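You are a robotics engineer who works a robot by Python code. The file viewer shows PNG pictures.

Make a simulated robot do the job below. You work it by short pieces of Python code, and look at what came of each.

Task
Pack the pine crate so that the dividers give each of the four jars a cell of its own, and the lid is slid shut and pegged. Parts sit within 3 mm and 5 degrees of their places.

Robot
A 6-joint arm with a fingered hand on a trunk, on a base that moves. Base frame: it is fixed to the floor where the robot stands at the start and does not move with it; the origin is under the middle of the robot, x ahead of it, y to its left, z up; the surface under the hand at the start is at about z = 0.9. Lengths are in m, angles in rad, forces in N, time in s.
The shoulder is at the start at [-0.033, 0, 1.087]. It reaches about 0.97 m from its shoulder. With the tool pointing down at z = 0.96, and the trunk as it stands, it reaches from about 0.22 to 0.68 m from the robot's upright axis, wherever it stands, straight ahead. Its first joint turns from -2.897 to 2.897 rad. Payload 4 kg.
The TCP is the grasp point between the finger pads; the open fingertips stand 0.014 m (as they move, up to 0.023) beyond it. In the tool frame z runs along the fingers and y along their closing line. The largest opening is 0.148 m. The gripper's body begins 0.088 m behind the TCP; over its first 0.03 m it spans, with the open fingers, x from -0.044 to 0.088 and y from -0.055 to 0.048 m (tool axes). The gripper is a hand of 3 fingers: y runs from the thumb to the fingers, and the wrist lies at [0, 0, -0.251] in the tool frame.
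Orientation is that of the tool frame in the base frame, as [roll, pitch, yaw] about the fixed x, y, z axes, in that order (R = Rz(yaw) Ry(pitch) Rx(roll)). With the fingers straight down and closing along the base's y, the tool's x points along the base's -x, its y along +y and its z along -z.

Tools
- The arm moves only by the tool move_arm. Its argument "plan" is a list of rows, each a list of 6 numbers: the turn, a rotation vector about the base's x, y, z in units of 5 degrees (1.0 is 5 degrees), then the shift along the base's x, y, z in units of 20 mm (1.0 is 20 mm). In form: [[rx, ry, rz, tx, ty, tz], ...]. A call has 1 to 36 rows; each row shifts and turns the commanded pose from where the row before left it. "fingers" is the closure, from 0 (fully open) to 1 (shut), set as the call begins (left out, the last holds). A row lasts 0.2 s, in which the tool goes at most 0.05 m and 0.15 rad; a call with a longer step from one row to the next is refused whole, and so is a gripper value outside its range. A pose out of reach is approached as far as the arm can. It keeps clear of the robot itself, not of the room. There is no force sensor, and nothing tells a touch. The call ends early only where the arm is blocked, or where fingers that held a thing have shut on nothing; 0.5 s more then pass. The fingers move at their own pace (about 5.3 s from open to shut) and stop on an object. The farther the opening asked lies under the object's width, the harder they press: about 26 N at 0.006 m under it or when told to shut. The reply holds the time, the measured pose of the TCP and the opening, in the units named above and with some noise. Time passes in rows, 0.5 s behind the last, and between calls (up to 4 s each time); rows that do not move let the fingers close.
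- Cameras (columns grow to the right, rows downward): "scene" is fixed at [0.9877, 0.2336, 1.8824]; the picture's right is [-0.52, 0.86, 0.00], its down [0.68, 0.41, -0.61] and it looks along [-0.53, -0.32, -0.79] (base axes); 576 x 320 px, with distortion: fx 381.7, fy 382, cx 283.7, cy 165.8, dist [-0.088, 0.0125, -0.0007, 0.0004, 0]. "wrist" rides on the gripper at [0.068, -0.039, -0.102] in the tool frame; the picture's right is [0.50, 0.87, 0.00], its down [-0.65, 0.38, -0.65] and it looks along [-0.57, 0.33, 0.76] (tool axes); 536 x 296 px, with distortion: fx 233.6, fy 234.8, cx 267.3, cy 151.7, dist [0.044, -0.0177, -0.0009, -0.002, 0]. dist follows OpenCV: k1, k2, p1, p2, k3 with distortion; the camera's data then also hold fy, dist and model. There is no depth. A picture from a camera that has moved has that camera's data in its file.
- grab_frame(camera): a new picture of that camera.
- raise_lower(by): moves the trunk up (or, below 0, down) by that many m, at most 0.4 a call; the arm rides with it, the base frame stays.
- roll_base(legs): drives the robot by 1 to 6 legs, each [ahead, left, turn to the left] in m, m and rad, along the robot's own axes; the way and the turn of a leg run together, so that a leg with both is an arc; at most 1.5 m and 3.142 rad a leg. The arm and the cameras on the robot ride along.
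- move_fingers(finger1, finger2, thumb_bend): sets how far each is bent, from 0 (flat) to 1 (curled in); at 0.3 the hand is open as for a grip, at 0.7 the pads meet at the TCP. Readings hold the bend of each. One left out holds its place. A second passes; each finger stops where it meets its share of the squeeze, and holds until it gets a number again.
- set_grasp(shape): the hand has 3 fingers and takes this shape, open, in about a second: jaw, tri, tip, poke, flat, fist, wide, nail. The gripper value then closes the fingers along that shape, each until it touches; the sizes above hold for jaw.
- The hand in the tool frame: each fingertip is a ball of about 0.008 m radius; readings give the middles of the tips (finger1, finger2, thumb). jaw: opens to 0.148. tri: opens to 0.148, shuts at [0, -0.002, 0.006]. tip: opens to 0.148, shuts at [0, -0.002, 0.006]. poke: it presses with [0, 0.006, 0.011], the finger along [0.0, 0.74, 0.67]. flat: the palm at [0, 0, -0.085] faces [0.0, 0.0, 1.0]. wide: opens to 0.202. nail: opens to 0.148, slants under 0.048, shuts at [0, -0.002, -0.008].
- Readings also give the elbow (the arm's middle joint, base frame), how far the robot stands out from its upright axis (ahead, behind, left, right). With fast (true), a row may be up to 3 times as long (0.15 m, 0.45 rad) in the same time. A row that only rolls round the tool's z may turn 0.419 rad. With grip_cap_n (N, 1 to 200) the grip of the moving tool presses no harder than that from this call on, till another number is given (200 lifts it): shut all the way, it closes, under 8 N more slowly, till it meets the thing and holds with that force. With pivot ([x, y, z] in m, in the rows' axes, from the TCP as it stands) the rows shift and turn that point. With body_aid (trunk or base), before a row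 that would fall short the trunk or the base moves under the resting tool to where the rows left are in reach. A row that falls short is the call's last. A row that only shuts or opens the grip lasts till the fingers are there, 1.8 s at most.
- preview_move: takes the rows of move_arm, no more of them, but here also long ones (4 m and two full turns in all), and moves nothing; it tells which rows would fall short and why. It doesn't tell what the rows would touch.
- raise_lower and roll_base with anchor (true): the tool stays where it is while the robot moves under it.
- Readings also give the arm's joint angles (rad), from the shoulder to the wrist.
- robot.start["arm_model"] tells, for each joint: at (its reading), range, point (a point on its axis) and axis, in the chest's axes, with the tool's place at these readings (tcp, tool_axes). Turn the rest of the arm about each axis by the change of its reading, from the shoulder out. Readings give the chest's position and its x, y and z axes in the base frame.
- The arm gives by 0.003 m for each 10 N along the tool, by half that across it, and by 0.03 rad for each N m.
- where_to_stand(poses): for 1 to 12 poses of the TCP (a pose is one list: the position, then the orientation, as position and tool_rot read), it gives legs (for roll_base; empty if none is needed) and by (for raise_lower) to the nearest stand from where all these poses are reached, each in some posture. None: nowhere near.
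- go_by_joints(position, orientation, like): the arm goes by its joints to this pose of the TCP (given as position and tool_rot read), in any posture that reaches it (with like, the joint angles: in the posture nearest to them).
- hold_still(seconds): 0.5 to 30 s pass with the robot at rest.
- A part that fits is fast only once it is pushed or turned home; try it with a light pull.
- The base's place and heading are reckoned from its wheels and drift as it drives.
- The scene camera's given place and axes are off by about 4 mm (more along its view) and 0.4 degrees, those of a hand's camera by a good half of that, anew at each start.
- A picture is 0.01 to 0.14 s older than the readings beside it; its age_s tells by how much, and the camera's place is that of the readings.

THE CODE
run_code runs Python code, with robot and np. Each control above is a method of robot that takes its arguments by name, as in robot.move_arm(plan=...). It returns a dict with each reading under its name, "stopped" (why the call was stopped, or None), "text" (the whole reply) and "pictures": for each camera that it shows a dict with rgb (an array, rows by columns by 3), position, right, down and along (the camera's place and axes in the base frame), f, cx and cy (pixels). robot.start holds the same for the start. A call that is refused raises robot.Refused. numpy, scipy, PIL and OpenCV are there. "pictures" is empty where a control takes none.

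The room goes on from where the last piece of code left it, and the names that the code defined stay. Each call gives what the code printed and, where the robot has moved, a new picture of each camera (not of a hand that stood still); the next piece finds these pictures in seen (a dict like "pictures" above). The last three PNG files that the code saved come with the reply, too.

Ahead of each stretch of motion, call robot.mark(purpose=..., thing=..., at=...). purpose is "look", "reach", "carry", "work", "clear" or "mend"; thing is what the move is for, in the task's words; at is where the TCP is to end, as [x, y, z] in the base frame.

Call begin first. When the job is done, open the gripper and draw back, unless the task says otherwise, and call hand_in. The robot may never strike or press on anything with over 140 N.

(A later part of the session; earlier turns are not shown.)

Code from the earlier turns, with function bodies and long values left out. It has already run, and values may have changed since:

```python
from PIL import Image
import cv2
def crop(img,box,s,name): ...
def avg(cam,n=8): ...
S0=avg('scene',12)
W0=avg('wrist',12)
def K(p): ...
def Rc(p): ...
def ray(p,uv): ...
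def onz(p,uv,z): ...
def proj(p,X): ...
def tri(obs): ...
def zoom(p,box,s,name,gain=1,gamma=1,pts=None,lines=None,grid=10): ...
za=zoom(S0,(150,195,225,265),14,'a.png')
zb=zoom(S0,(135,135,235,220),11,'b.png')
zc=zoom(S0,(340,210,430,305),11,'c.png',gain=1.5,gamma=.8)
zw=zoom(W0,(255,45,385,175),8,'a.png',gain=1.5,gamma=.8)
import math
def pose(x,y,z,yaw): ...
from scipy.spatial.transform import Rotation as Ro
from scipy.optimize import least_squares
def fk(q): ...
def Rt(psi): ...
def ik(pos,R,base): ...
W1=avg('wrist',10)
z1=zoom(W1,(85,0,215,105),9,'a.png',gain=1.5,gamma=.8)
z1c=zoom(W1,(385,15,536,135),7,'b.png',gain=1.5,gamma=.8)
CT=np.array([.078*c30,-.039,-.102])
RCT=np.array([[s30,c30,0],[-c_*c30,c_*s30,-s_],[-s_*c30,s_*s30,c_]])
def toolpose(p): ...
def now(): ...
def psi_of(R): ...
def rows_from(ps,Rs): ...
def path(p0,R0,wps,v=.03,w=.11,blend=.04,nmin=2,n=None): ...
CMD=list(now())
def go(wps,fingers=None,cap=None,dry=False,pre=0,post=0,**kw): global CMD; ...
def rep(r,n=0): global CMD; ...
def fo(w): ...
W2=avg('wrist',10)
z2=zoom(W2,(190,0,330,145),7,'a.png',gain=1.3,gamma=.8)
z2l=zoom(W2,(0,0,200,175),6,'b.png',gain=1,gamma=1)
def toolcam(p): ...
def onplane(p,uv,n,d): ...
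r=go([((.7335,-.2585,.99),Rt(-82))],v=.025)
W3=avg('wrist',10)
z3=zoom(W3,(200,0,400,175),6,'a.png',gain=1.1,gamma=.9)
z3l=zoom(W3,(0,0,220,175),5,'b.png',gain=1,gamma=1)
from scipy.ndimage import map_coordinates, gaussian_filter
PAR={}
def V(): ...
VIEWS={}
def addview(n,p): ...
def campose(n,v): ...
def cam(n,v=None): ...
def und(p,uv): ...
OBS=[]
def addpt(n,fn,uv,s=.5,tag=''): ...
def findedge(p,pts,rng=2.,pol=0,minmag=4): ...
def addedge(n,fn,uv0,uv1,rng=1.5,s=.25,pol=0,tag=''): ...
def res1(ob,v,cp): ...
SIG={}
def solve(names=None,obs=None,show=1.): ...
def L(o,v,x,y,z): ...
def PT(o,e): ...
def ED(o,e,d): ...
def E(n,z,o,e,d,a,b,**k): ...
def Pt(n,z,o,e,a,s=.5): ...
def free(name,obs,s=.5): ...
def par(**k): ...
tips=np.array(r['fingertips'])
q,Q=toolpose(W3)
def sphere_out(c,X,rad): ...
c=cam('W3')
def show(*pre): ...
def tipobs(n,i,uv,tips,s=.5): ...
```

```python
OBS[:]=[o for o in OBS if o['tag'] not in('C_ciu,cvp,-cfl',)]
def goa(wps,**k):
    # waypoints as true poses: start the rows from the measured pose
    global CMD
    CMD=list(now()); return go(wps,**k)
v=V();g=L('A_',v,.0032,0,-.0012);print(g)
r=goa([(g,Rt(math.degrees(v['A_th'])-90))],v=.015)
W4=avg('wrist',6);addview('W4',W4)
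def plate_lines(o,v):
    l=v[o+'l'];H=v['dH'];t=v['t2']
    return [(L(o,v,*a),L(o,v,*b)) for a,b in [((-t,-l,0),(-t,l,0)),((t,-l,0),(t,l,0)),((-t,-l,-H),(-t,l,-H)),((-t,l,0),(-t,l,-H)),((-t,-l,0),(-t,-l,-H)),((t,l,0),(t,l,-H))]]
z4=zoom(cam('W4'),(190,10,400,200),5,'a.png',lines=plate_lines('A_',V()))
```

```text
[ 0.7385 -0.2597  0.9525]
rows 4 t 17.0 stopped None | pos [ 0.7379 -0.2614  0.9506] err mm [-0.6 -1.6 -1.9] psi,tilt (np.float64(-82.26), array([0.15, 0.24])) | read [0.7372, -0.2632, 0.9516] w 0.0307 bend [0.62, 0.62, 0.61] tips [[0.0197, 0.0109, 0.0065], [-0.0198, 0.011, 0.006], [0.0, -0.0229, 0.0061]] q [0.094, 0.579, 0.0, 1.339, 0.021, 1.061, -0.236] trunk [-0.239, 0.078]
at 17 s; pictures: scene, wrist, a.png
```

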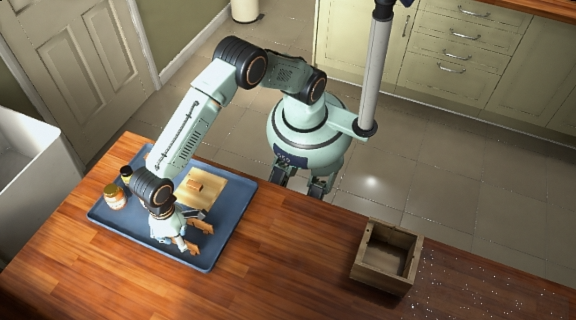

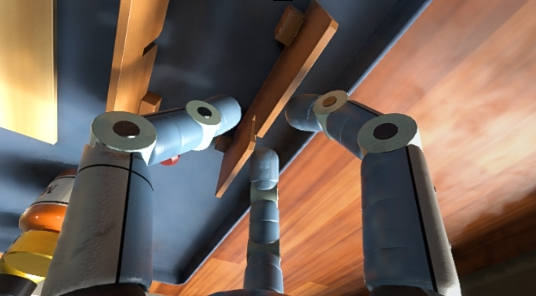

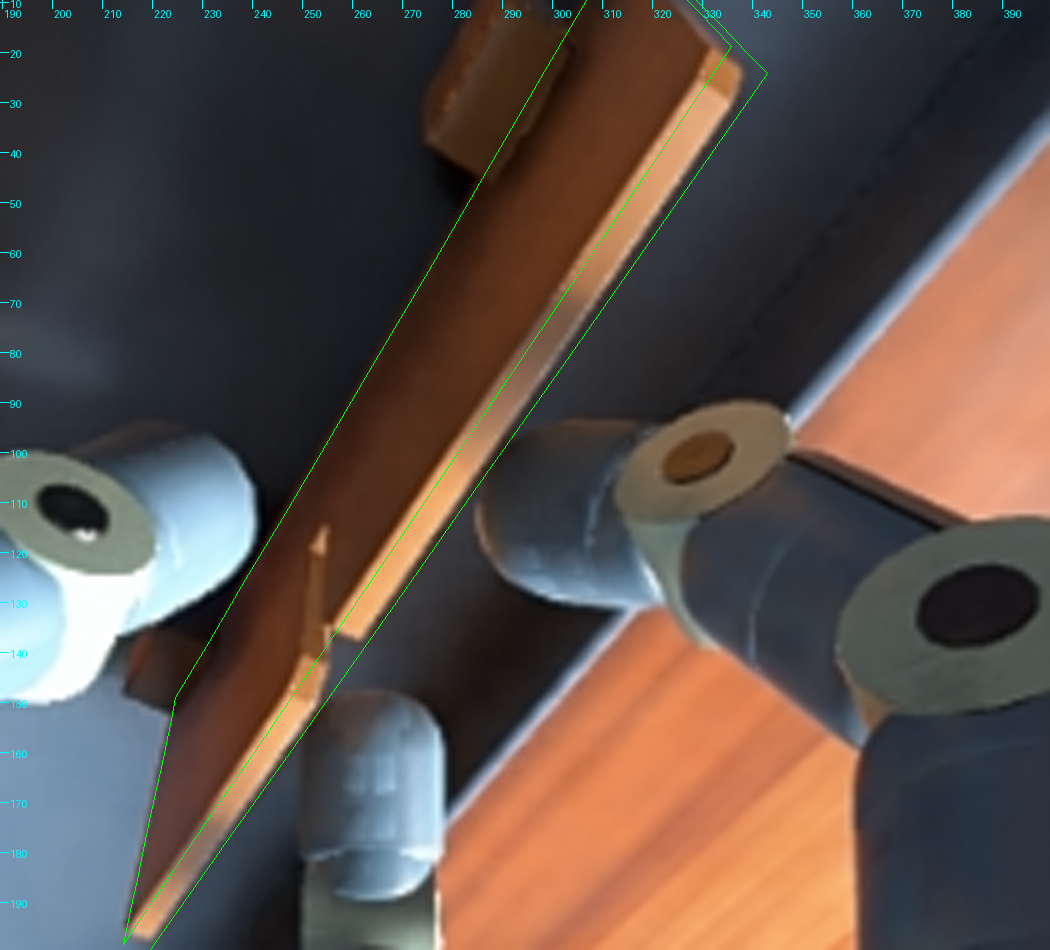

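```python
print(now()[0])
E('W4',z4,'A_','-t2,0,0','y',(690,100),(345,615),rng=2);E('W4',z4,'A_','t2,0,0','y',(725,112),(510,425),rng=2)
E('W4',z4,'A_','-t2,0,0','y',(285,702),(135,925),rng=2);E('W4',z4,'A_','t2,0,0','y',(295,737),(155,932),rng=2)
E('W4',z4,'A_','-t2,-A_l,0','z',(168,725),(128,920));E('W4',z4,'A_','-t2,0,-dH','y',(460,225),(275,530))
Pt('W4',z4,'A_','0,A_l,-ch',(727,56));Pt('W4',z4,'A_','0,A_l-ch,0',(717,90));Pt('W4',z4,'A_','0,-A_l+ch,0',(138,937))
Pt('W4',z4,'A_','0,A_n-nw,0',(304,697),.4);Pt('W4',z4,'A_','0,A_n+nw,0',(349,633),.5);Pt('W4',z4,'A_','0,A_n,-dH/2',(320,543),1.5)
solve(show=.7);show('h','W3','W4');show('A_','B_','t2','nw','ch','dH');show('C_','c')
```

```text
[ 0.7379 -0.2614  0.9506]
  res W3 A_0,A_l,-ch [-0.8   0.05]
  res W2 A_0,A_l-ch/2,-ch/2 [-0.3   0.99]
  res W2 A_0,A_n,-dH/2 [ 0.9  -0.33]
  res W3 A_0,A_n+nw,0 [-0.91 -0.27]
  res W4 A_0,A_n,-dH/2 [ 2.45 -0.93]
rms px 0.309
hx=2.74±0.3 hy=0.45±0.3 hz=0.89±0.7 ha=-0.93±1.4 hb=-2.05±1.7 hc=-0.14±2.2 W3x=-0.41±0.1 W3y=-0.06±0.1 W3z=0.10±0.1 W3a=0.05±0.5 W3b=-0.60±0.5 W3c=-0.26±0.5 hU=-36.24±0.5 hV=-68.04±0.5 W4x=0.29±0.1 W4y=0.02±0.1 W4z=-0.11±0.1 W4a=0.06±0.5 W4b=0.24±0.5 W4c=0.17±0.5
A_x=736.10±0.4 A_y=-261.31±0.6 A_z=951.40±1.1 A_th=135.84±2.7 A_rx=-0.13±1.9 A_ry=-1.49±4.7 A_l=62.06±0.4 t2=1.78±0.0 dH=51.47±1.2 ch=2.06±0.2 B_x=666.12±0.3 B_y=-269.79±0.6 B_z=953.52±0.9 B_th=139.49±3.7 B_rx=0.37±2.0 B_ry=-13.38±25.3 B_l=67.58±0.5 A_n=-5.79±0.3 B_n=0.19±1.3 nw=5.29±0.2
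ch=2.06±0.2 C_x=491.16±1.3 C_y=248.83±1.7 C_z=995.70±1.3 C_th=137.89±3.5 cu=73.01±0.3 cv=74.98±0.3 ciu=63.66±0.3 cvp=58.02±0.3 cvm=57.86±0.4 clow=12.84±0.6 cH=95.87±1.0 cfl=87.99±2.0
at 17 s; pictures: none, as the robot has not moved
```

```python
print(r['chest position'],r['chest axes'],r['robot x, y, heading'])
CA1=np.array(r['chest axes']).T;CP1=np.array(r['chest position'])
for n,q,rd in [('W1',[-0.243, -0.028, 0.0, 1.433, -0.038, 1.578, -1.332],[0.5606, -0.1212, 1.2427]),('W2',[0.031, 0.319, 0.0, 1.342, 0.012, 1.319, -0.173],[0.689, -0.2225, 1.1006]),('W3',[0.086, 0.524, 0.0, 1.321, 0.014, 1.138, -0.23],[0.7322, -0.2565, 0.9909]),('W4',[0.094, 0.579, 0.0, 1.339, 0.021, 1.061, -0.236],[0.7372, -0.2632, 0.9516])]:
    p,R=fk(q);p=CA1@p+CP1;R=CA1@R;a,A=toolpose(VIEWS[n])
    print(n,((a-p)*1e3).round(2),((rd-p)*1e3).round(2),(Ro.from_matrix(A@R.T).as_rotvec()*1e3).round(1))
for n in ['W0','W1','W2','W3','W4']:
    for k,s in zip('xyzabc',[.0005]*3+[.001]*3): PAR[n+k][2]=s
solve(show=.7);show('h','W');show('A_','B_','t2','nw','ch','dH');show('C_','c')
```

```text
[0.1095, -0.2104, 1.0921] [[0.9869, 0.0023, -0.1611], [-0.0023, 1.0, 0.0], [0.1611, 0.0003, 0.9869]] [0.1703, -0.2074, 0.005]
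W1 [ 0.44 -0.82 -0.94] [-1.14  0.82 -0.97] [-0.   0.  -0.7]
W2 [-0.69  0.02 -1.44] [-0.82  0.42 -1.03] [0.9 3.2 0.1]
W3 [0.26 1.75 0.14] [-0.02  1.05 -0.2 ] [ 0.  -0.3  1.5]
W4 [-0.2   0.73 -1.83] [-0.91 -1.1  -0.8 ] [ 1.1 -0.8 -0.2]
  res W2 A_0,A_l-ch/2,-ch/2 [-0.44  1.05]
  res W2 A_0,A_n,-dH/2 [ 0.87 -0.41]
  res W3 A_0,A_n+nw,0 [-0.84 -0.27]
  res W4 A_0,A_n,-dH/2 [ 2.4  -0.83]
rms px 0.29
hx=2.68±0.5 hy=0.58±0.5 hz=1.03±0.8 ha=-0.39±1.9 hb=-1.64±2.2 hc=-1.73±2.4 W0x=-0.04±0.5 W0y=0.16±0.5 W0z=-0.16±0.5 W0a=-0.41±1.0 W0b=-0.10±1.0 W0c=0.01±1.0 W1x=0.07±0.5 W1y=-0.36±0.4 W1z=0.13±0.5 W1a=0.63±0.9 W1b=-0.05±0.9 W1c=-0.21±1.0 W2x=0.23±0.4 W2y=0.25±0.4 W2z=0.13±0.5 W2a=-0.35±0.9 W2b=0.39±0.9 W2c=0.08±0.9 W3x=-0.51±0.3 W3y=-0.17±0.3 W3z=0.41±0.4 W3a=-0.03±0.9 W3b=-0.13±0.9 W3c=-0.26±0.9 hU=-36.22±0.5 hV=-68.00±0.5 W4x=0.37±0.3 W4y=0.14±0.4 W4z=-0.49±0.4 W4a=0.15±1.0 W4b=-0.21±0.9 W4c=0.27±0.9
A_x=735.77±0.5 A_y=-260.91±0.6 A_z=952.40±1.3 A_th=137.25±2.9 A_rx=-0.20±1.9 A_ry=0.18±4.9 A_l=61.52±0.5 t2=1.77±0.0 dH=50.86±1.2 ch=1.96±0.2 B_x=666.27±0.3 B_y=-269.93±0.7 B_z=953.47±1.0 B_th=140.95±3.9 B_rx=0.38±2.0 B_ry=-11.87±25.4 B_l=67.49±0.5 A_n=-5.71±0.3 B_n=0.24±1.3 nw=5.26±0.2
ch=1.96±0.2 C_x=490.55±1.4 C_y=247.62±1.8 C_z=995.73±1.4 C_th=139.38±3.6 cu=72.93±0.3 cv=74.95±0.3 ciu=63.62±0.3 cvp=57.95±0.4 cvm=57.82±0.4 clow=12.77±0.6 cH=96.03±1.0 cfl=87.97±2.1
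at 17 s; pictures: none, as the robot has not moved
```

```python
STOPS=[]
def addstop(q,chp,cha,p,read):
    C=np.array(cha).T;u,_,vt=np.linalg.svd(C);C=u@vt;a,A=fk(q);a=C@a+chp;A=C@A;u,_,vt=np.linalg.svd(A);A=u@vt
    b,B=toolpose(p)
    d=np.r_[(b+np.array(read))/2-a,Ro.from_matrix(B@A.T).as_rotvec()]
    dup=bool(STOPS) and np.allclose(STOPS[-1]['read'],read,atol=1e-5)
    STOPS.append(dict(p=a,R=A,d=d,q=np.array(q),read=np.array(read),dup=dup));return len(STOPS)-1
def est(i=-1):
    S=[s for s in STOPS if not s['dup']];w=np.array([1/1.5,1/.8,0,1/.8,1,1/1.5,1/3])
    Q=np.array([s['q']*w for s in S]);D=np.array([s['d'] for s in S]);x=STOPS[i]['q']*w
    kf=lambda a,b:np.exp(-.5*((a[:,None]-b[None])**2).sum(2))
    Kk=kf(Q,Q);k=kf(x[None],Q)[0]
    dp=k@np.linalg.solve(Kk+np.eye(len(S))*(.55/1.)**2,D[:,:3]);dr=k@np.linalg.solve(Kk+np.eye(len(S))*1.5,D[:,3:])
    return STOPS[i]['p']+dp,Ro.from_rotvec(dr).as_matrix()@STOPS[i]['R']
def setcam(p):
    a,A=est(p['stop']);p['position']=a+A@CT;p['R']=RCT@A.T;p['right'],p['down'],p['along']=p['R']
def refresh():
    for n,p in VIEWS.items():
        if 'stop' in p: setcam(p)
st=robot.start
W0['stop']=addstop(st['joint angles'],st['chest position'],st['chest axes'],W0,st['position'])
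for n,q,rd in [('W1',[-0.243, -0.028, 0.0, 1.433, -0.038, 1.578, -1.332],[0.5606, -0.1212, 1.2427]),('W2',[0.031, 0.319, 0.0, 1.342, 0.012, 1.319, -0.173],[0.689, -0.2225, 1.1006]),('W3',[0.086, 0.524, 0.0, 1.321, 0.014, 1.138, -0.23],[0.7322, -0.2565, 0.9909]),('W4',[0.094, 0.579, 0.0, 1.339, 0.021, 1.061, -0.236],[0.7372, -0.2632, 0.9516])]:
    VIEWS[n]['stop']=addstop(q,r['chest position'],r['chest axes'],VIEWS[n],rd)
refresh()
def now(): return est(-1)
def rep(r,n=0):
    global CMD,LAST
    p=r['pictures'].get('wrist') or robot.grab_frame(camera='wrist')['pictures']['wrist']
    addstop(r['joint angles'],r['chest position'],r['chest axes'],p,r['position']);q,Q=now();LAST=r
    e=Ro.from_matrix(Q@CMD[1].T).as_rotvec();ps=psi_of(Q)
    print('rows',n,'t',r['time'],'stopped',r['stopped'],'| pos',q,'err mm',((q-CMD[0])*1e3).round(1),'mrad',(e*1e3).round(1),'psi',float(ps[0]),'tilt',ps[1],'| raw-fk',(STOPS[-1]['d']*1e3).round(1),'w',r['grip_width'],'bend',r['bend'],'tips',r['fingertips'],'q',r['joint angles'],'chest',r['chest position'])
    if r['stopped']: print(r['text']); CMD=[q,Q]
    return r
def addview(n,p):
    VIEWS[n]=p;p['R']=Rc(p)
    if n[0]=='W': par(**{n+k:(0,s) for k,s in zip('xyzabc',[.0003]*3+[.0007]*3)})
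def look(n,k=8):
    p=avg('wrist',k);p['stop']=len(STOPS)-1;setcam(p);p['tips']=np.array(LAST['fingertips']);addview(n,p);globals()[n]=p;return p
for n in ['W0','W1','W2','W3','W4']:
    for k,s in zip('xyzabc',[.0003]*3+[.0007]*3): PAR[n+k][2]=s
# a view in the tool frame, for things that ride with the hand
def addtoolview(n,p):
    q=toolcam(p);q.pop('stop',None);VIEWS[n]=q;q['R']=RCT;par(**{n+k:(0,1e-6) for k in 'xyzabc'})
addtoolview('WT',W3)
OBS[:]=[o for o in OBS if not o['tag'].startswith('tip') and not(o['n']=='W4' and 'dH/2' in o['tag'])]
for i,uv in enumerate([(300.3,111.3),(263.6,159.6),(226,111.5)]): addpt('WT',(lambda X:lambda v:X)(tips[i]),uv,s=.5,tag='tip')
solve(show=.7);show('h','W3','W4');show('A_','B_','t2','nw','ch','dH');show('C_','c')
v=V();print(now()[0],L('A_',v,.0032,0,-.0012))
```

```text
res W2 A_0,A_l-ch/2,-ch/2 [-0.91  1.65]
  res W2 A_0,A_n,-dH/2 [ 0.72 -0.31]
  res W3 A_0,A_n+nw,0 [-0.84 -0.18]
rms px 0.251
hx=2.56±0.3 hy=0.63±0.3 hz=1.23±0.8 ha=1.08±1.7 hb=-4.73±1.9 hc=-1.38±2.3 W3x=0.21±0.2 W3y=0.10±0.2 W3z=-0.11±0.3 W3a=-0.17±0.7 W3b=0.38±0.6 W3c=-0.22±0.6 hU=-36.23±0.5 hV=-67.93±0.5 W4x=-0.01±0.2 W4y=-0.10±0.2 W4z=-0.05±0.3 W4a=0.21±0.7 W4b=-0.25±0.7 W4c=0.31±0.7
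A_x=734.56±0.5 A_y=-261.17±0.6 A_z=953.78±1.1 A_th=134.87±2.8 A_rx=-0.34±1.9 A_ry=2.28±4.9 A_l=60.82±0.5 t2=1.76±0.0 dH=50.52±1.2 ch=1.93±0.2 B_x=665.66±0.3 B_y=-270.51±0.6 B_z=953.30±1.0 B_th=138.72±3.8 B_rx=0.22±2.0 B_ry=-8.14±25.5 B_l=67.73±0.5 A_n=-5.59±0.3 B_n=0.19±1.3 nw=5.20±0.2
ch=1.93±0.2 C_x=490.52±1.3 C_y=247.04±1.8 C_z=995.60±1.4 C_th=137.51±3.6 cu=72.85±0.3 cv=74.88±0.3 ciu=63.57±0.3 cvp=57.90±0.3 cvm=57.76±0.4 clow=12.53±0.6 cH=95.90±1.0 cfl=87.93±2.1
[ 0.7378 -0.2617  0.9517] [ 0.7377 -0.2607  0.9526]
at 17 s; pictures: none, as the robot has not moved
```

```python
r=go([(CMD[0]+[0,.0007,.0007],None)],fingers=1,cap=15,n=1,post=4)
look('W5')
z5=zoom(cam('W5'),(190,10,400,200),5,'a.png',lines=plate_lines('A_',V()))
```

```text
rows 5 t 19.4 stopped None | pos [ 0.7376 -0.2611  0.9523] err mm [-0.9 -2.  -0.8] mrad [ 2.3 -0.4 -1.9] psi -82.24 tilt [0.02 0.13] | raw-fk [ 0.1  1.4 -0.2  3.1 -0.5 -0.5] w 0.004 bend [0.71, 0.71, 0.68] tips [[0.0058, 0.0032, 0.0051], [-0.0056, 0.0038, 0.005], [-0.0001, -0.0093, 0.0048]] q [0.093, 0.578, 0.0, 1.339, 0.019, 1.063, -0.234] chest [0.1096, -0.2103, 1.0921]
at 19 s; pictures: scene, wrist, a.png
```

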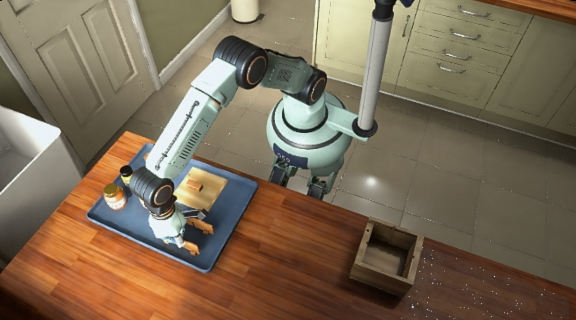

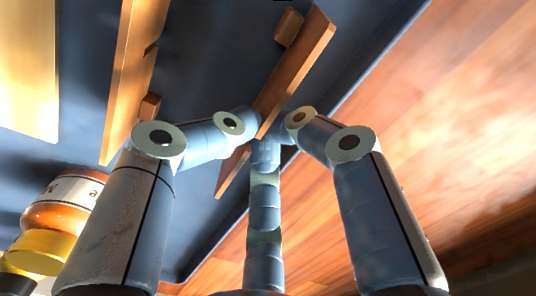

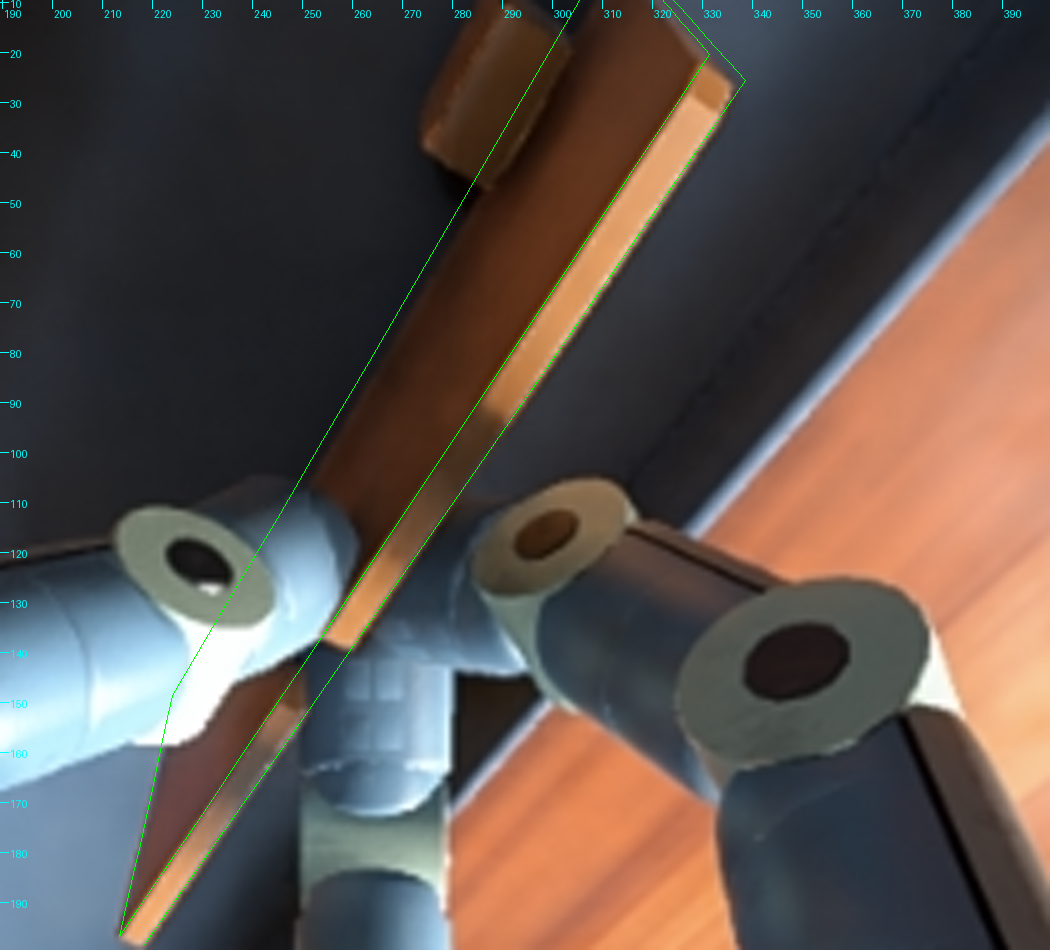

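```python
v=V();g=L('C_',v,.0032,0,0)
robot.mark(purpose="carry",thing="divider with the notch on top",at=[g[0],g[1],.958])
p=CMD[0]
r=go([(p+[0,0,.035],None)],v=.012)
r=go([(p+[0,0,.12],None),((g[0]+.04,g[1]-.1,1.11),None),((g[0],g[1],1.10),Rt(math.degrees(v['C_th'])-90))],v=.035,blend=.06)
look('W6')
def crate_lines(v):
    o='C_';cu,cv,ciu,cvp,cvm,lo,fl=[v[k] for k in['cu','cv','ciu','cvp','cvm','clow','cfl']];sU,sV=v['sU'],v['sV'];gw=v.get('gw',.0023)
    S=[((-cu,-cv,0),(-cu,cv,0)),((cu,-cv,0),(cu,cv,0)),((-cu,cv,0),(cu,cv,0)),((-ciu,-cv,0),(-ciu,cvp,0)),((ciu,-cv,0),(ciu,cvp,0)),((-ciu,cvp,0),(ciu,cvp,0)),((-ciu,-cv,-lo),(ciu,-cv,-lo)),((-ciu,-cvm,-lo),(ciu,-cvm,-lo)),((ciu,-cv,0),(cu,-cv,0)),((-ciu,-cv,0),(-cu,-cv,0))]
    for s in(-gw,gw): S+=[((sU+s,cvp,0),(sU+s,cvp,-fl)),((sU+s,-cvm,-lo),(sU+s,-cvm,-fl)),((ciu,sV+s,0),(ciu,sV+s,-fl)),((-ciu,sV+s,0),(-ciu,sV+s,-fl))]
    return [(L(o,v,*a),L(o,v,*b)) for a,b in S]
z6=zoom(cam('W6'),(160,0,370,200),5,'a.png',gain=1.3,gamma=.8)
zoom(cam('W6'),(160,0,370,200),5,'b.png',gain=1.3,gamma=.8,lines=crate_lines(V()))
```

```text
rows 5 t 20.8 stopped None | pos [ 0.7394 -0.2592  0.9892] err mm [ 0.9 -0.2  1.1] mrad [ 3.2 -2.  -0.5] psi -82.16 tilt [0.12 0.18] | raw-fk [-0.6  1.1 -0.9  1.3  2.4  0.4] w 0.004 bend [0.71, 0.71, 0.68] tips [[0.0058, 0.0032, 0.0051], [-0.0056, 0.0038, 0.005], [-0.0001, -0.0093, 0.0048]] q [0.091, 0.543, 0.0, 1.29, 0.019, 1.145, -0.232] chest [0.1096, -0.2103, 1.0921]
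rows 21 t 25.4 stopped None | pos [0.4931 0.2468 1.0989] err mm [-0.6 -0.6 -1.1] mrad [ 1.2 -1.3 -1.8] psi -82.23 tilt [0.07 0.07] | raw-fk [-0.8  1.  -1.4  2.1  0.5 -0.2] w 0.004 bend [0.71, 0.71, 0.68] tips [[0.0058, 0.0032, 0.0051], [-0.0056, 0.0038, 0.005], [-0.0001, -0.0093, 0.0048]] q [-0.976, 0.466, 0.0, 1.215, -0.138, 1.37, 0.864] chest [0.1096, -0.2103, 1.0921]
at 25 s; pictures: scene, wrist, a.png, b.png
```

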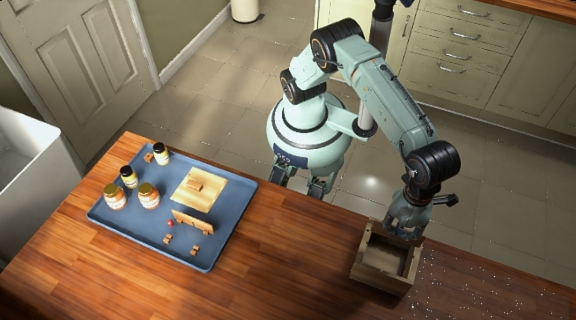

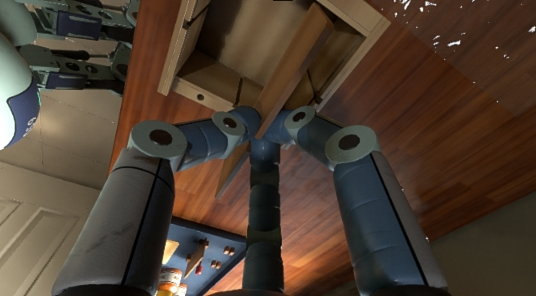

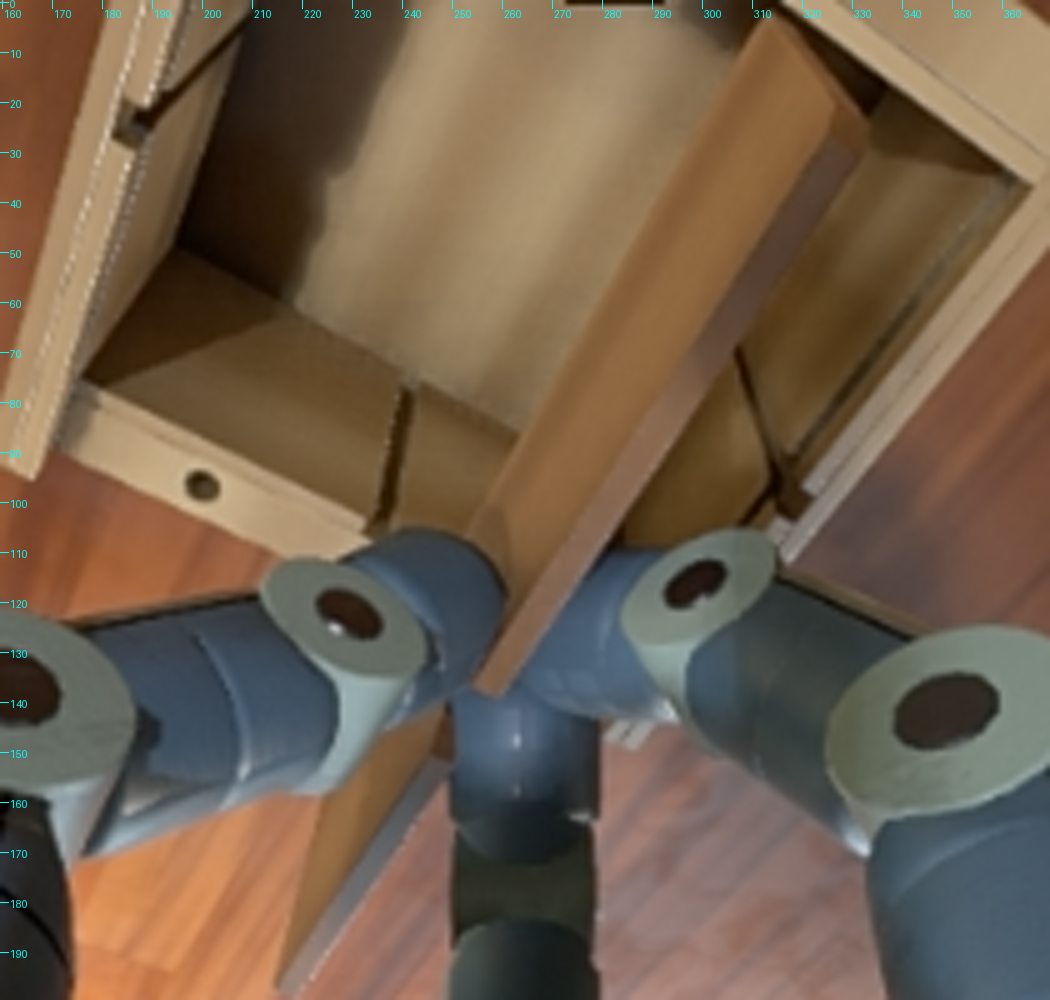

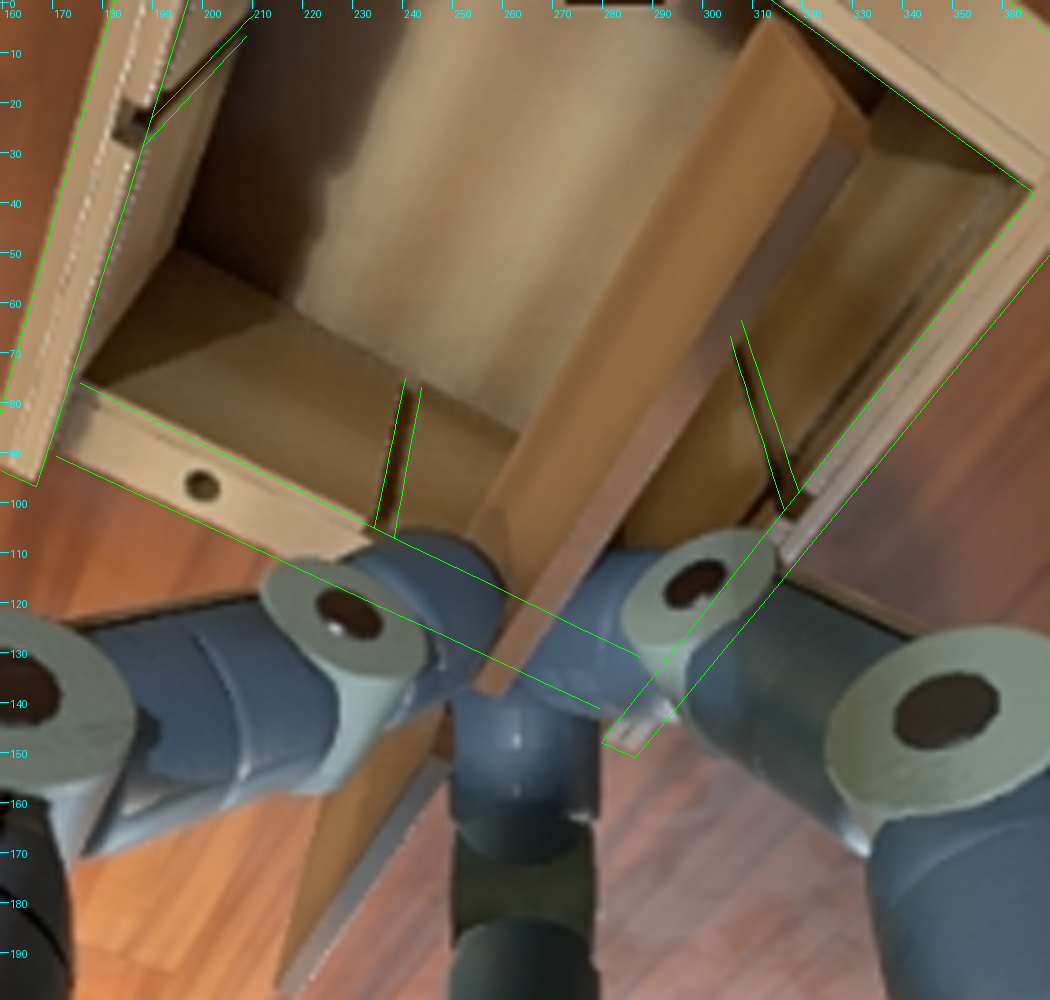

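```python
RH=Rt(-90)
def addhandview(n,p):
    q=dict(p);q.pop('stop',None);q['position']=RH@CT;q['R']=RCT@RH.T;q['right'],q['down'],q['along']=q['R'];VIEWS[n]=q;par(**{n+k:(0,1e-6) for k in 'xyzabc'})
def act(): return [k for k,x in PAR.items() if x[2]>2e-6]
par(gw=(.0023,.001))
n,z='W6',z6
E(n,z,'C_','-cu,0,0','y',(105,15),(5,400));E(n,z,'C_','cu,0,0','y',(1040,258),(795,560));E(n,z,'C_','ciu,0,0','y',(1020,200),(812,478))
E(n,z,'C_','-ciu,0,0','y',(135,165),(42,455),s=.4);E(n,z,'C_','0,cvp,0','x',(795,12),(1020,178));E(n,z,'C_','0,-cvm,-clow','x',(100,389),(355,516));E(n,z,'C_','0,-cv,-clow','x',(70,457),(275,553))
E(n,z,'C_','0,-cvm,-cfl','x',(310,320),(395,372));E(n,z,'C_','0,-cvm,-cfl','x',(430,387),(510,430))
E(n,z,'C_','sU-gw,-cvm,0','z',(400,395),(375,510),s=.4);E(n,z,'C_','sU+gw,-cvm,0','z',(415,400),(392,520),s=.5)
addedge(n,ED('C_','0,cv,0','x'),(365,2.5),(388,20.5),rng=2.5,tag='cv')
Pt(n,z,'C_','hU,hV,-clow',(202,485),.3);Pt(n,z,'C_','-ciu,-cv,0',(35,481),.5);Pt(n,z,'C_','cu,-cv,0',(633,749),.5);Pt(n,z,'C_','-ciu,-cvm,-cfl',(178,245),.7)
Pt(n,z,'C_','-ciu-.0023,sV,0',(131,123),.5);Pt(n,z,'C_','ciu+.0023,sV,0',(799,504),.5)
addhandview('WH6',W6);n='WH6'
v=V();q,Q=est(W5['stop']);g0=RH@Q.T@(L('A_',v,0,0,0)-q);print(g0)
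par(G_x=(g0[0],.0006),G_y=(g0[1],.0006),G_z=(g0[2],.0008),G_th=(0,.03),G_rx=(0,.03),G_ry=(0,.05))
E(n,z,'G_','-t2,0,0','y',(815,165),(700,335),s=.4);E(n,z,'G_','t2,0,0','y',(845,190),(630,505),s=.3);E(n,z,'G_','t2,0,0','y',(590,565),(510,678));E(n,z,'G_','-t2,0,0','y',(660,395),(520,610),s=.5)
E(n,z,'G_','-t2,0,0','y',(420,775),(290,968),s=.4);E(n,z,'G_','-t2,0,-dH','y',(715,95),(530,415));E(n,z,'G_','-t2,-A_l,0','z',(318,810),(279,970));E(n,z,'G_','t2,A_l,0','z',(795,32),(860,108))
Pt(n,z,'G_','0,A_l-ch,0',(846,150));Pt(n,z,'G_','0,-A_l+ch,0',(288,992),.7);Pt(n,z,'G_','0,A_n+nw,0',(487,691),.5)
solve(act(),show=.7);show('h','W6');show('A_','G_','t2','nw','ch','dH');show('C_','c','sU','sV','gw')
zoom(cam('WH6'),(240,0,360,120),8,'a.png',gain=1.3,gamma=.8,lines=plate_lines('G_',V()))
c=cam('WH6')
for nm,a in [('thumb',180),('f1',60)]:
    e=np.array([math.cos(math.radians(a)),math.sin(math.radians(a)),0]);t=np.array([-e[1],e[0],0]);t*=np.sign(t@c['position'])
    X=onplane(c,[(160,138),z6(349,614),z6(262,575),(131,131)] if nm=='thumb' else [z6(946,711),z6(695,585),z6(770,535),(373,129)],t,.009);print(nm,(X@e).round(4),X[:,2])
```

```text
[-0.003   0.0002  0.0015]
  res W2 A_0,A_l-ch/2,-ch/2 [-0.9   1.61]
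  res W3 A_0,A_n+nw,0 [-0.94 -0.02]
  res W0 C_ciu,sV,-cfl [-0.28 -0.8 ]
  res W1 C_sU,cvp+.002,0 [0.85 0.55]
  res W6 C_cu,-cv,0 [0.32 0.81]
  res W6 C_-ciu,-cvm,-cfl [-0.82 -0.26]
rms px 0.261
hx=2.60±0.2 hy=0.59±0.2 hz=1.05±0.6 ha=0.96±1.3 hb=-4.31±1.1 hc=-2.55±1.2 hU=-36.17±0.3 hV=-67.79±0.3 W6x=0.04±0.3 W6y=0.09±0.3 W6z=-0.07±0.3 W6a=-0.20±0.7 W6b=-0.01±0.7 W6c=0.05±0.7
A_x=734.64±0.3 A_y=-261.08±0.4 A_z=953.67±0.7 A_th=136.17±1.7 A_rx=-0.38±1.9 A_ry=5.08±4.6 A_l=60.90±0.4 t2=1.76±0.0 dH=50.00±1.1 ch=1.98±0.1 A_n=-5.72±0.2 nw=5.15±0.2 G_x=-3.36±0.2 G_y=-0.39±0.4 G_z=2.20±0.5 G_th=12.82±2.0 G_rx=-7.09±4.3 G_ry=-37.62±4.3
ch=1.98±0.1 C_x=489.85±0.4 C_y=247.59±0.4 C_z=994.95±0.7 C_th=138.74±1.8 cu=72.95±0.1 cv=74.98±0.2 ciu=63.78±0.2 cvp=57.96±0.2 cvm=57.82±0.2 clow=12.75±0.3 cH=96.08±0.9 cfl=90.43±0.6 sU=-0.51±0.3 sV=-5.54±0.3 gw=1.93±0.3
Traceback (most recent call last):
  File "code23", line 22, in <module>
    zoom(cam('WH6'),(240,0,360,120),8,'a.png',gain=1.3,gamma=.8,lines=plate_lines('G_',V()))
                                                                      ~~~~~~~~~~~^^^^^^^^^^
  File "code17", line 11, in plate_lines
    l=v[o+'l'];H=v['dH'];t=v['t2']
      ~^^^^^^^
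KeyError: 'G_l'
at 25 s; pictures: none, as the robot has not moved
```

```python
def plate_lines(o,v,l=None):
    l=l or v.get(o+'l',v['A_l']);H=v['dH'];t=v['t2']
    return [(L(o,v,*a),L(o,v,*b)) for a,b in [((-t,-l,0),(-t,l,0)),((t,-l,0),(t,l,0)),((-t,-l,-H),(-t,l,-H)),((-t,l,0),(-t,l,-H)),((-t,-l,0),(-t,-l,-H)),((t,l,0),(t,l,-H))]]
c=cam('WH6')
for nm,a in [('thumb',180),('f1',60)]:
    e=np.array([math.cos(math.radians(a)),math.sin(math.radians(a)),0]);t=np.array([-e[1],e[0],0]);t*=np.sign(t@c['position'])
    X=onplane(c,[(160,138),z6(349,614),z6(262,575),(131,131)] if nm=='thumb' else [z6(946,711),z6(695,585),z6(770,535),(373,129)],t,.009);print(nm,(X@e).round(4),X[:,2])
def OP(o,v=None):
    v=v or V();p=L(o,v,0,0,0);return p,np.array([L(o,v,*e)-p for e in np.eye(3)]).T
def tool_for(po,Ro_,g):
    pg,Rg=OP(g);RHw=Ro_@Rg.T;return po-RHw@pg,RHw@RH
def held(g,tp=None):
    q,Q=tp or now();pg,Rg=OP(g);RHw=Q@RH.T;return q+RHw@pg,RHw@Rg
def inC(X,o='C_'):
    p,R=OP(o);return (np.array(X)-p)@R
def vtool(n): return toolpose_from(n)
def toolpose_from(n):
    v=V();v.update({'h'+k:0. for k in 'xyzabc'});return toolpose(cam(n,v))
v=V();pc,RC=OP('C_')
tg=tool_for(L('C_',v,v['sU']*.5,0,v['dH']+.004),RC,'G_');print(tg[0],psi_of(tg[1]))
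r=goa([tg],v=.015)
look('W7')
z7=zoom(cam('W7'),(120,0,400,200),4,'a.png',gain=1.3,gamma=.8)
zoom(cam('W7'),(120,0,400,200),4,'b.png',gain=1.3,gamma=.8,lines=crate_lines(V()))
S7=avg('scene',8);addview('S7',S7)
zs7=zoom(cam('S7'),(345,200,435,295),10,'c.png',gain=1.5,gamma=.8)
```

```text
thumb [0.0433 0.0221 0.0302 0.0514] [0.0401 0.0149 0.015  0.0419]
f1 [0.0396 0.0239 0.0315 0.048 ] [0.0394 0.0115 0.0093 0.038 ]
[0.4928 0.2484 1.0466] (np.float64(-82.79), array([-2.19,  0.1 ]))
rows 6 t 26.9 stopped None | pos [0.4933 0.2484 1.047 ] err mm [0.5 0.  0.4] mrad [ 1.9 -2.4  0. ] psi -82.79 tilt [-2.05  0.21] | raw-fk [ 0.2  0.8 -0.6  0.1  0.4 -0.1] w 0.004 bend [0.71, 0.71, 0.68] tips [[0.0058, 0.0032, 0.0051], [-0.0056, 0.0038, 0.005], [-0.0001, -0.0093, 0.0048]] q [-0.951, 0.508, 0.0, 1.292, -0.106, 1.267, 0.855] chest [0.1096, -0.2103, 1.0921]
at 27 s; pictures: scene, wrist, a.png, b.png, c.png
```

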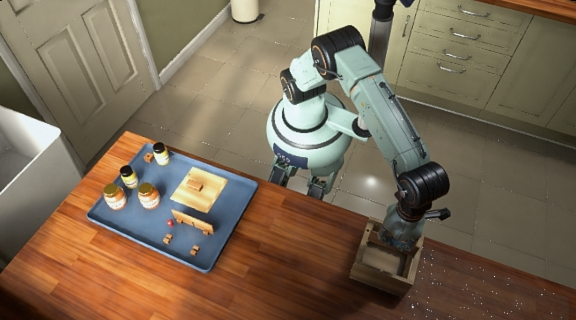

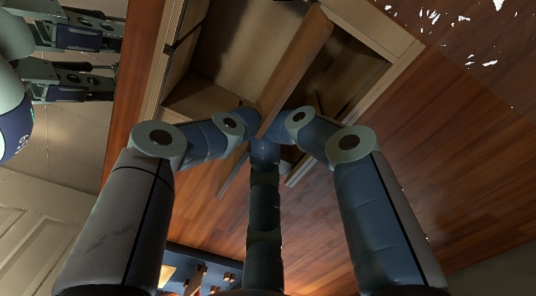

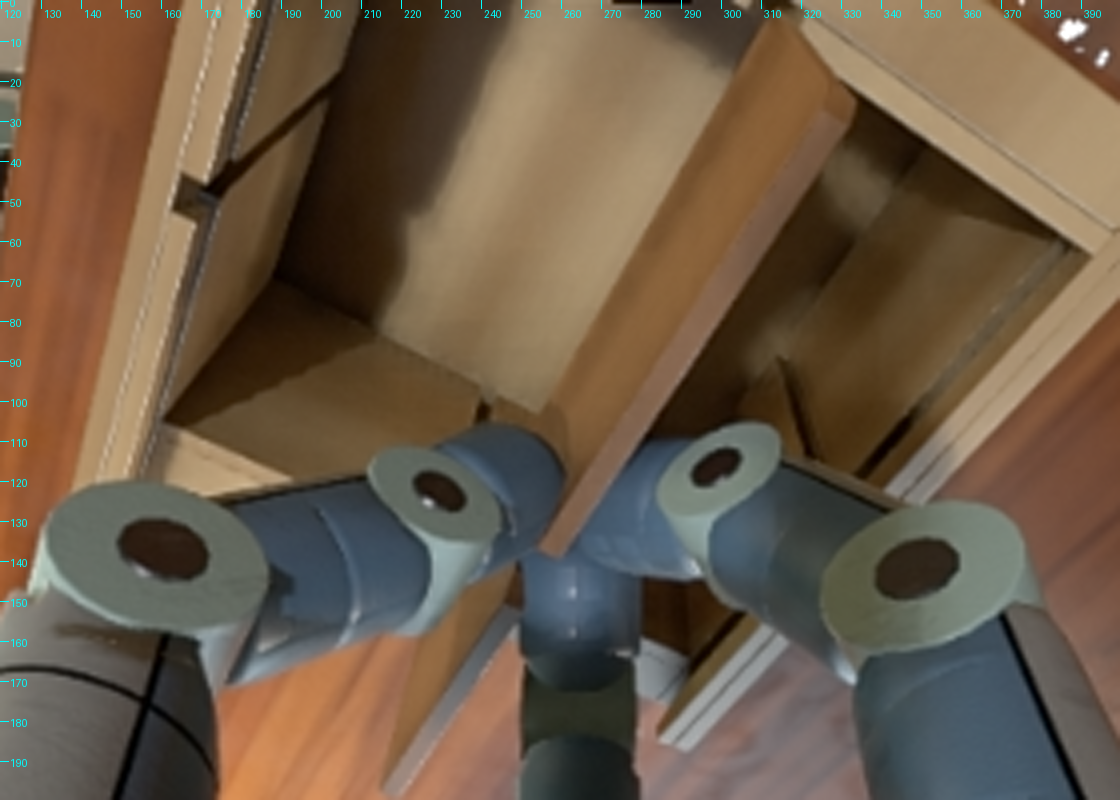

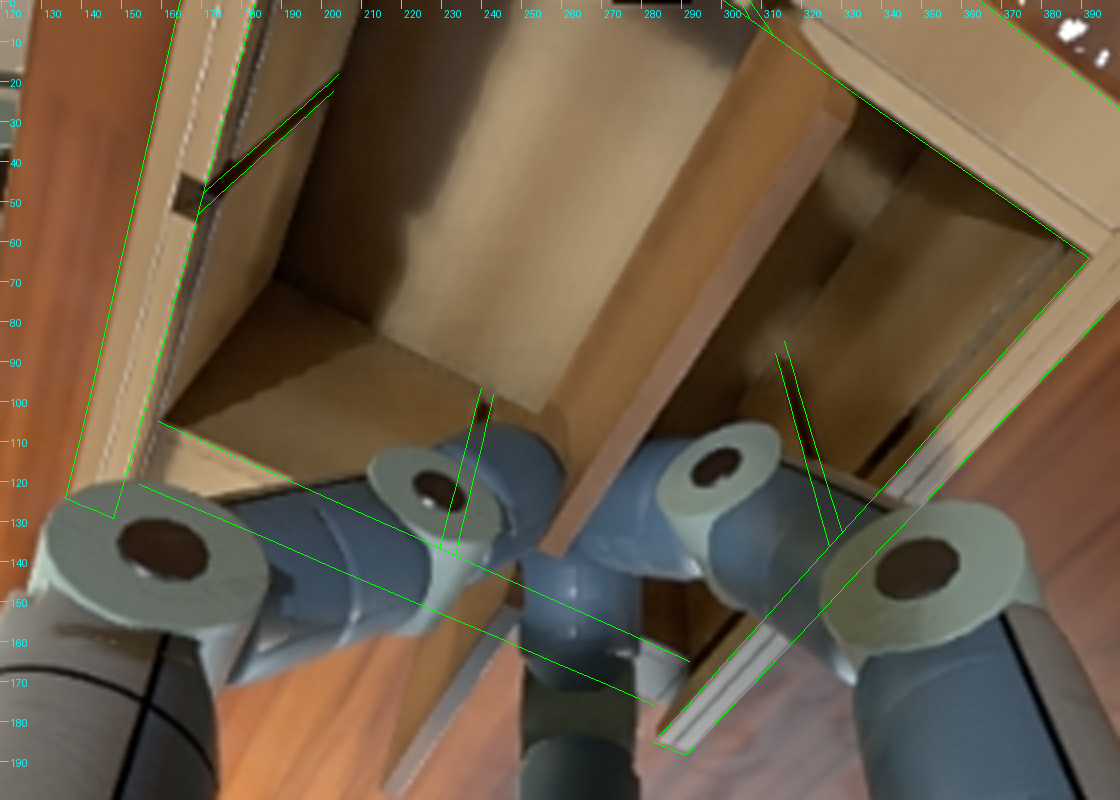

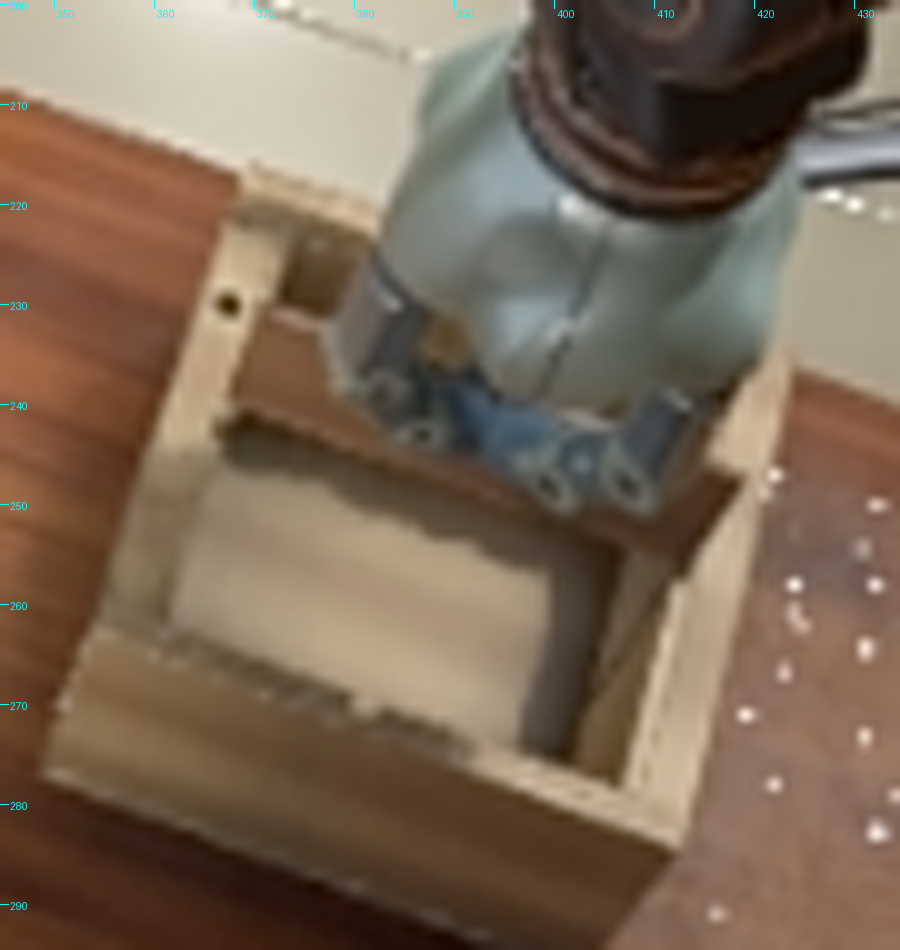

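```python
def finger_chain(tips):
    out=[]
    for i,t in enumerate(tips):
        rr=math.hypot(t[0],t[1]);a=math.radians([30,150,-90][i]);e=np.array([math.cos(a),math.sin(a),0])
        xs=[.008,.023,.05,.082]
        m=(np.interp(rr,xs,[.042,.055,.066,.0674]),np.interp(rr,xs,[-.040,-.042,-.047,-.048]));d=(np.interp(rr,xs,[.023,.037,.060,.079]),np.interp(rr,xs,[-.013,-.015,-.017,-.018]))
        out.append([e*.032+[0,0,-.095],e*m[0]+[0,0,m[1]],e*d[0]+[0,0,d[1]],np.array(t)])
    return out
def handmask(n,extra=()):
    c=cam(n);q,Q=toolpose_from(n);M=np.zeros(c['rgb'].shape[:2],np.uint8)
    for ch in finger_chain(VIEWS[n]['tips']):
        for a,b,rd in zip(ch[:-1],ch[1:],[.014,.013,.0105]):
            for X in np.linspace(a,b,12):
                W=q+Q@X;d=(W-c['position'])@c['along'];uv=proj(c,W)
                if d>.01 and np.abs(uv).max()<2000: cv2.circle(M,tuple(int(x) for x in uv),int(rd/d*c['f']*np.linalg.norm(W-c['position'])/d),1,-1)
    for pts in extra: cv2.fillConvexPoly(M,cv2.convexHull(proj(c,pts).round().astype(np.int32)),1)
    return cv2.dilate(M,np.ones((5,5),np.uint8))
def auto(n,o,specs,M,rng=1.5,s=.3):
    v=V();c=cam(n);k=0
    for e,d,t0,t1 in specs:
        fn=ED(o,e,d);A,B=fn(v);u=(B-A)/.05;ts=np.linspace(t0,t1,80);X=A+ts[:,None]*u;uv=proj(c,X)
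        Y=(X-c['position'])@Rc(c).T
        ok=np.array([3<a<M.shape[1]-4 and 3<b<M.shape[0]-4 and not M[int(b+.5),int(a+.5)] for a,b in uv])&(np.hypot(Y[:,0],Y[:,1])<1.5*Y[:,2])
        i=0
        while i<80:
            if ok[i]:
                j=i
                while j<79 and ok[j+1]: j+=1
                if np.linalg.norm(uv[j]-uv[i])>9: addedge(n,fn,uv[i],uv[j],rng=rng,s=s,tag=o+e+d);k+=1
                i=j
            i+=1
    print(n,o,'edges',k)
CSP=[('-cu,0,0','y',-.072,.072),('cu,0,0','y',-.072,.072),('0,cv,0','x',-.07,.07),('0,cvp,0','x',.005,.061),('0,cvp,0','x',-.061,-.005),('0,-cvm,-clow','x',.005,.056),('0,-cvm,-clow','x',-.056,-.005),('0,-cv,-clow','x',-.056,.056),('ciu,0,0','y',0,.055),('ciu,0,0','y',-.072,-.011),('-ciu,0,0','y',0,.055),('-ciu,0,0','y',-.072,-.011)]
def plate_pts(pR,l):
    v=V();return [pR[0]+pR[1]@np.array([a*v['t2'],b*l,-c*v['dH']]) for a in(-1,1) for b in(-1,1) for c in(0,1)]
M=handmask('W7',[plate_pts(held('G_'),V()['A_l'])]);auto('W7','C_',CSP,M)
Pt('W7',z7,'C_','cu,-cv,0',(686,751),.6);Pt('W7',z7,'C_','-ciu-.0023,sV,0',(190,196),.5);Pt('W7',z7,'C_','sU,-cvm-.002,-cfl',(487,396),.8)
def sub(n,pre):  # quick solve of a few parameters
    solve([k for k in act() if k.startswith(pre)],[o for o in OBS if o['n'] in n],show=.7)
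solve(act(),show=.9);show('h','W6','W7');show('A_','G_','t2','nw','ch','dH');show('C_','c','sU','sV','gw')
def plate_state(n,g,l):
    p,R=held(g,toolpose_from(n));H=V()['dH']
    print('plate in crate mm: bot-',(inC(p+R@[0,-l,-H])*1e3).round(1),'bot+',(inC(p+R@[0,l,-H])*1e3).round(1),'top-',(inC(p+R@[0,-l,0])*1e3).round(1),'top+',(inC(p+R@[0,l,0])*1e3).round(1))
plate_state('W7','G_',V()['A_l'])
im=W7['rgb'].copy();im[M>0,2]=200;Image.fromarray(im).resize((1072,592)).save('a.png')
zoom(cam('W7'),(285,0,345,40),16,'b.png',gain=1.5,gamma=.8)
```

```text
W7 C_ edges 9
  res W2 A_0,A_l-ch/2,-ch/2 [-0.87  1.56]
  res W3 A_0,A_n+nw,0 [-0.95 -0.01]
  res W6 C_-ciu,-cvm,-cfl [-0.93 -0.3 ]
rms px 0.262
hx=2.66±0.2 hy=0.53±0.2 hz=0.94±0.6 ha=0.45±1.2 hb=-4.59±1.0 hc=-2.55±1.1 hU=-36.21±0.3 hV=-67.85±0.3 W6x=0.19±0.2 W6y=-0.04±0.2 W6z=-0.11±0.2 W6a=-0.03±0.7 W6b=0.19±0.6 W6c=0.08±0.7 W7x=-0.14±0.2 W7y=0.15±0.2 W7z=-0.01±0.2 W7a=-0.26±0.7 W7b=-0.21±0.7 W7c=0.03±0.7
A_x=734.66±0.3 A_y=-261.09±0.4 A_z=953.71±0.7 A_th=136.16±1.6 A_rx=-0.41±1.9 A_ry=5.26±4.5 A_l=60.95±0.4 t2=1.76±0.0 dH=49.97±1.0 ch=1.98±0.1 A_n=-5.71±0.2 nw=5.15±0.2 G_x=-3.35±0.2 G_y=-0.37±0.4 G_z=2.22±0.5 G_th=12.71±2.0 G_rx=-7.46±4.3 G_ry=-37.46±4.3
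ch=1.98±0.1 C_x=489.93±0.3 C_y=247.78±0.4 C_z=994.73±0.6 C_th=138.91±1.5 cu=72.95±0.1 cv=75.05±0.1 ciu=63.96±0.1 cvp=58.03±0.1 cvm=57.87±0.2 clow=12.70±0.3 cH=96.13±0.9 cfl=90.36±0.6 sU=-0.50±0.2 sV=-5.70±0.3 gw=1.93±0.3
plate in crate mm: bot- [  0.2 -61.3   4.7] bot+ [ 0.2 60.6  4.8] top- [  0.  -61.4  54.7] top+ [ 0.1 60.5 54.8]
at 27 s; pictures: a.png, b.png
```

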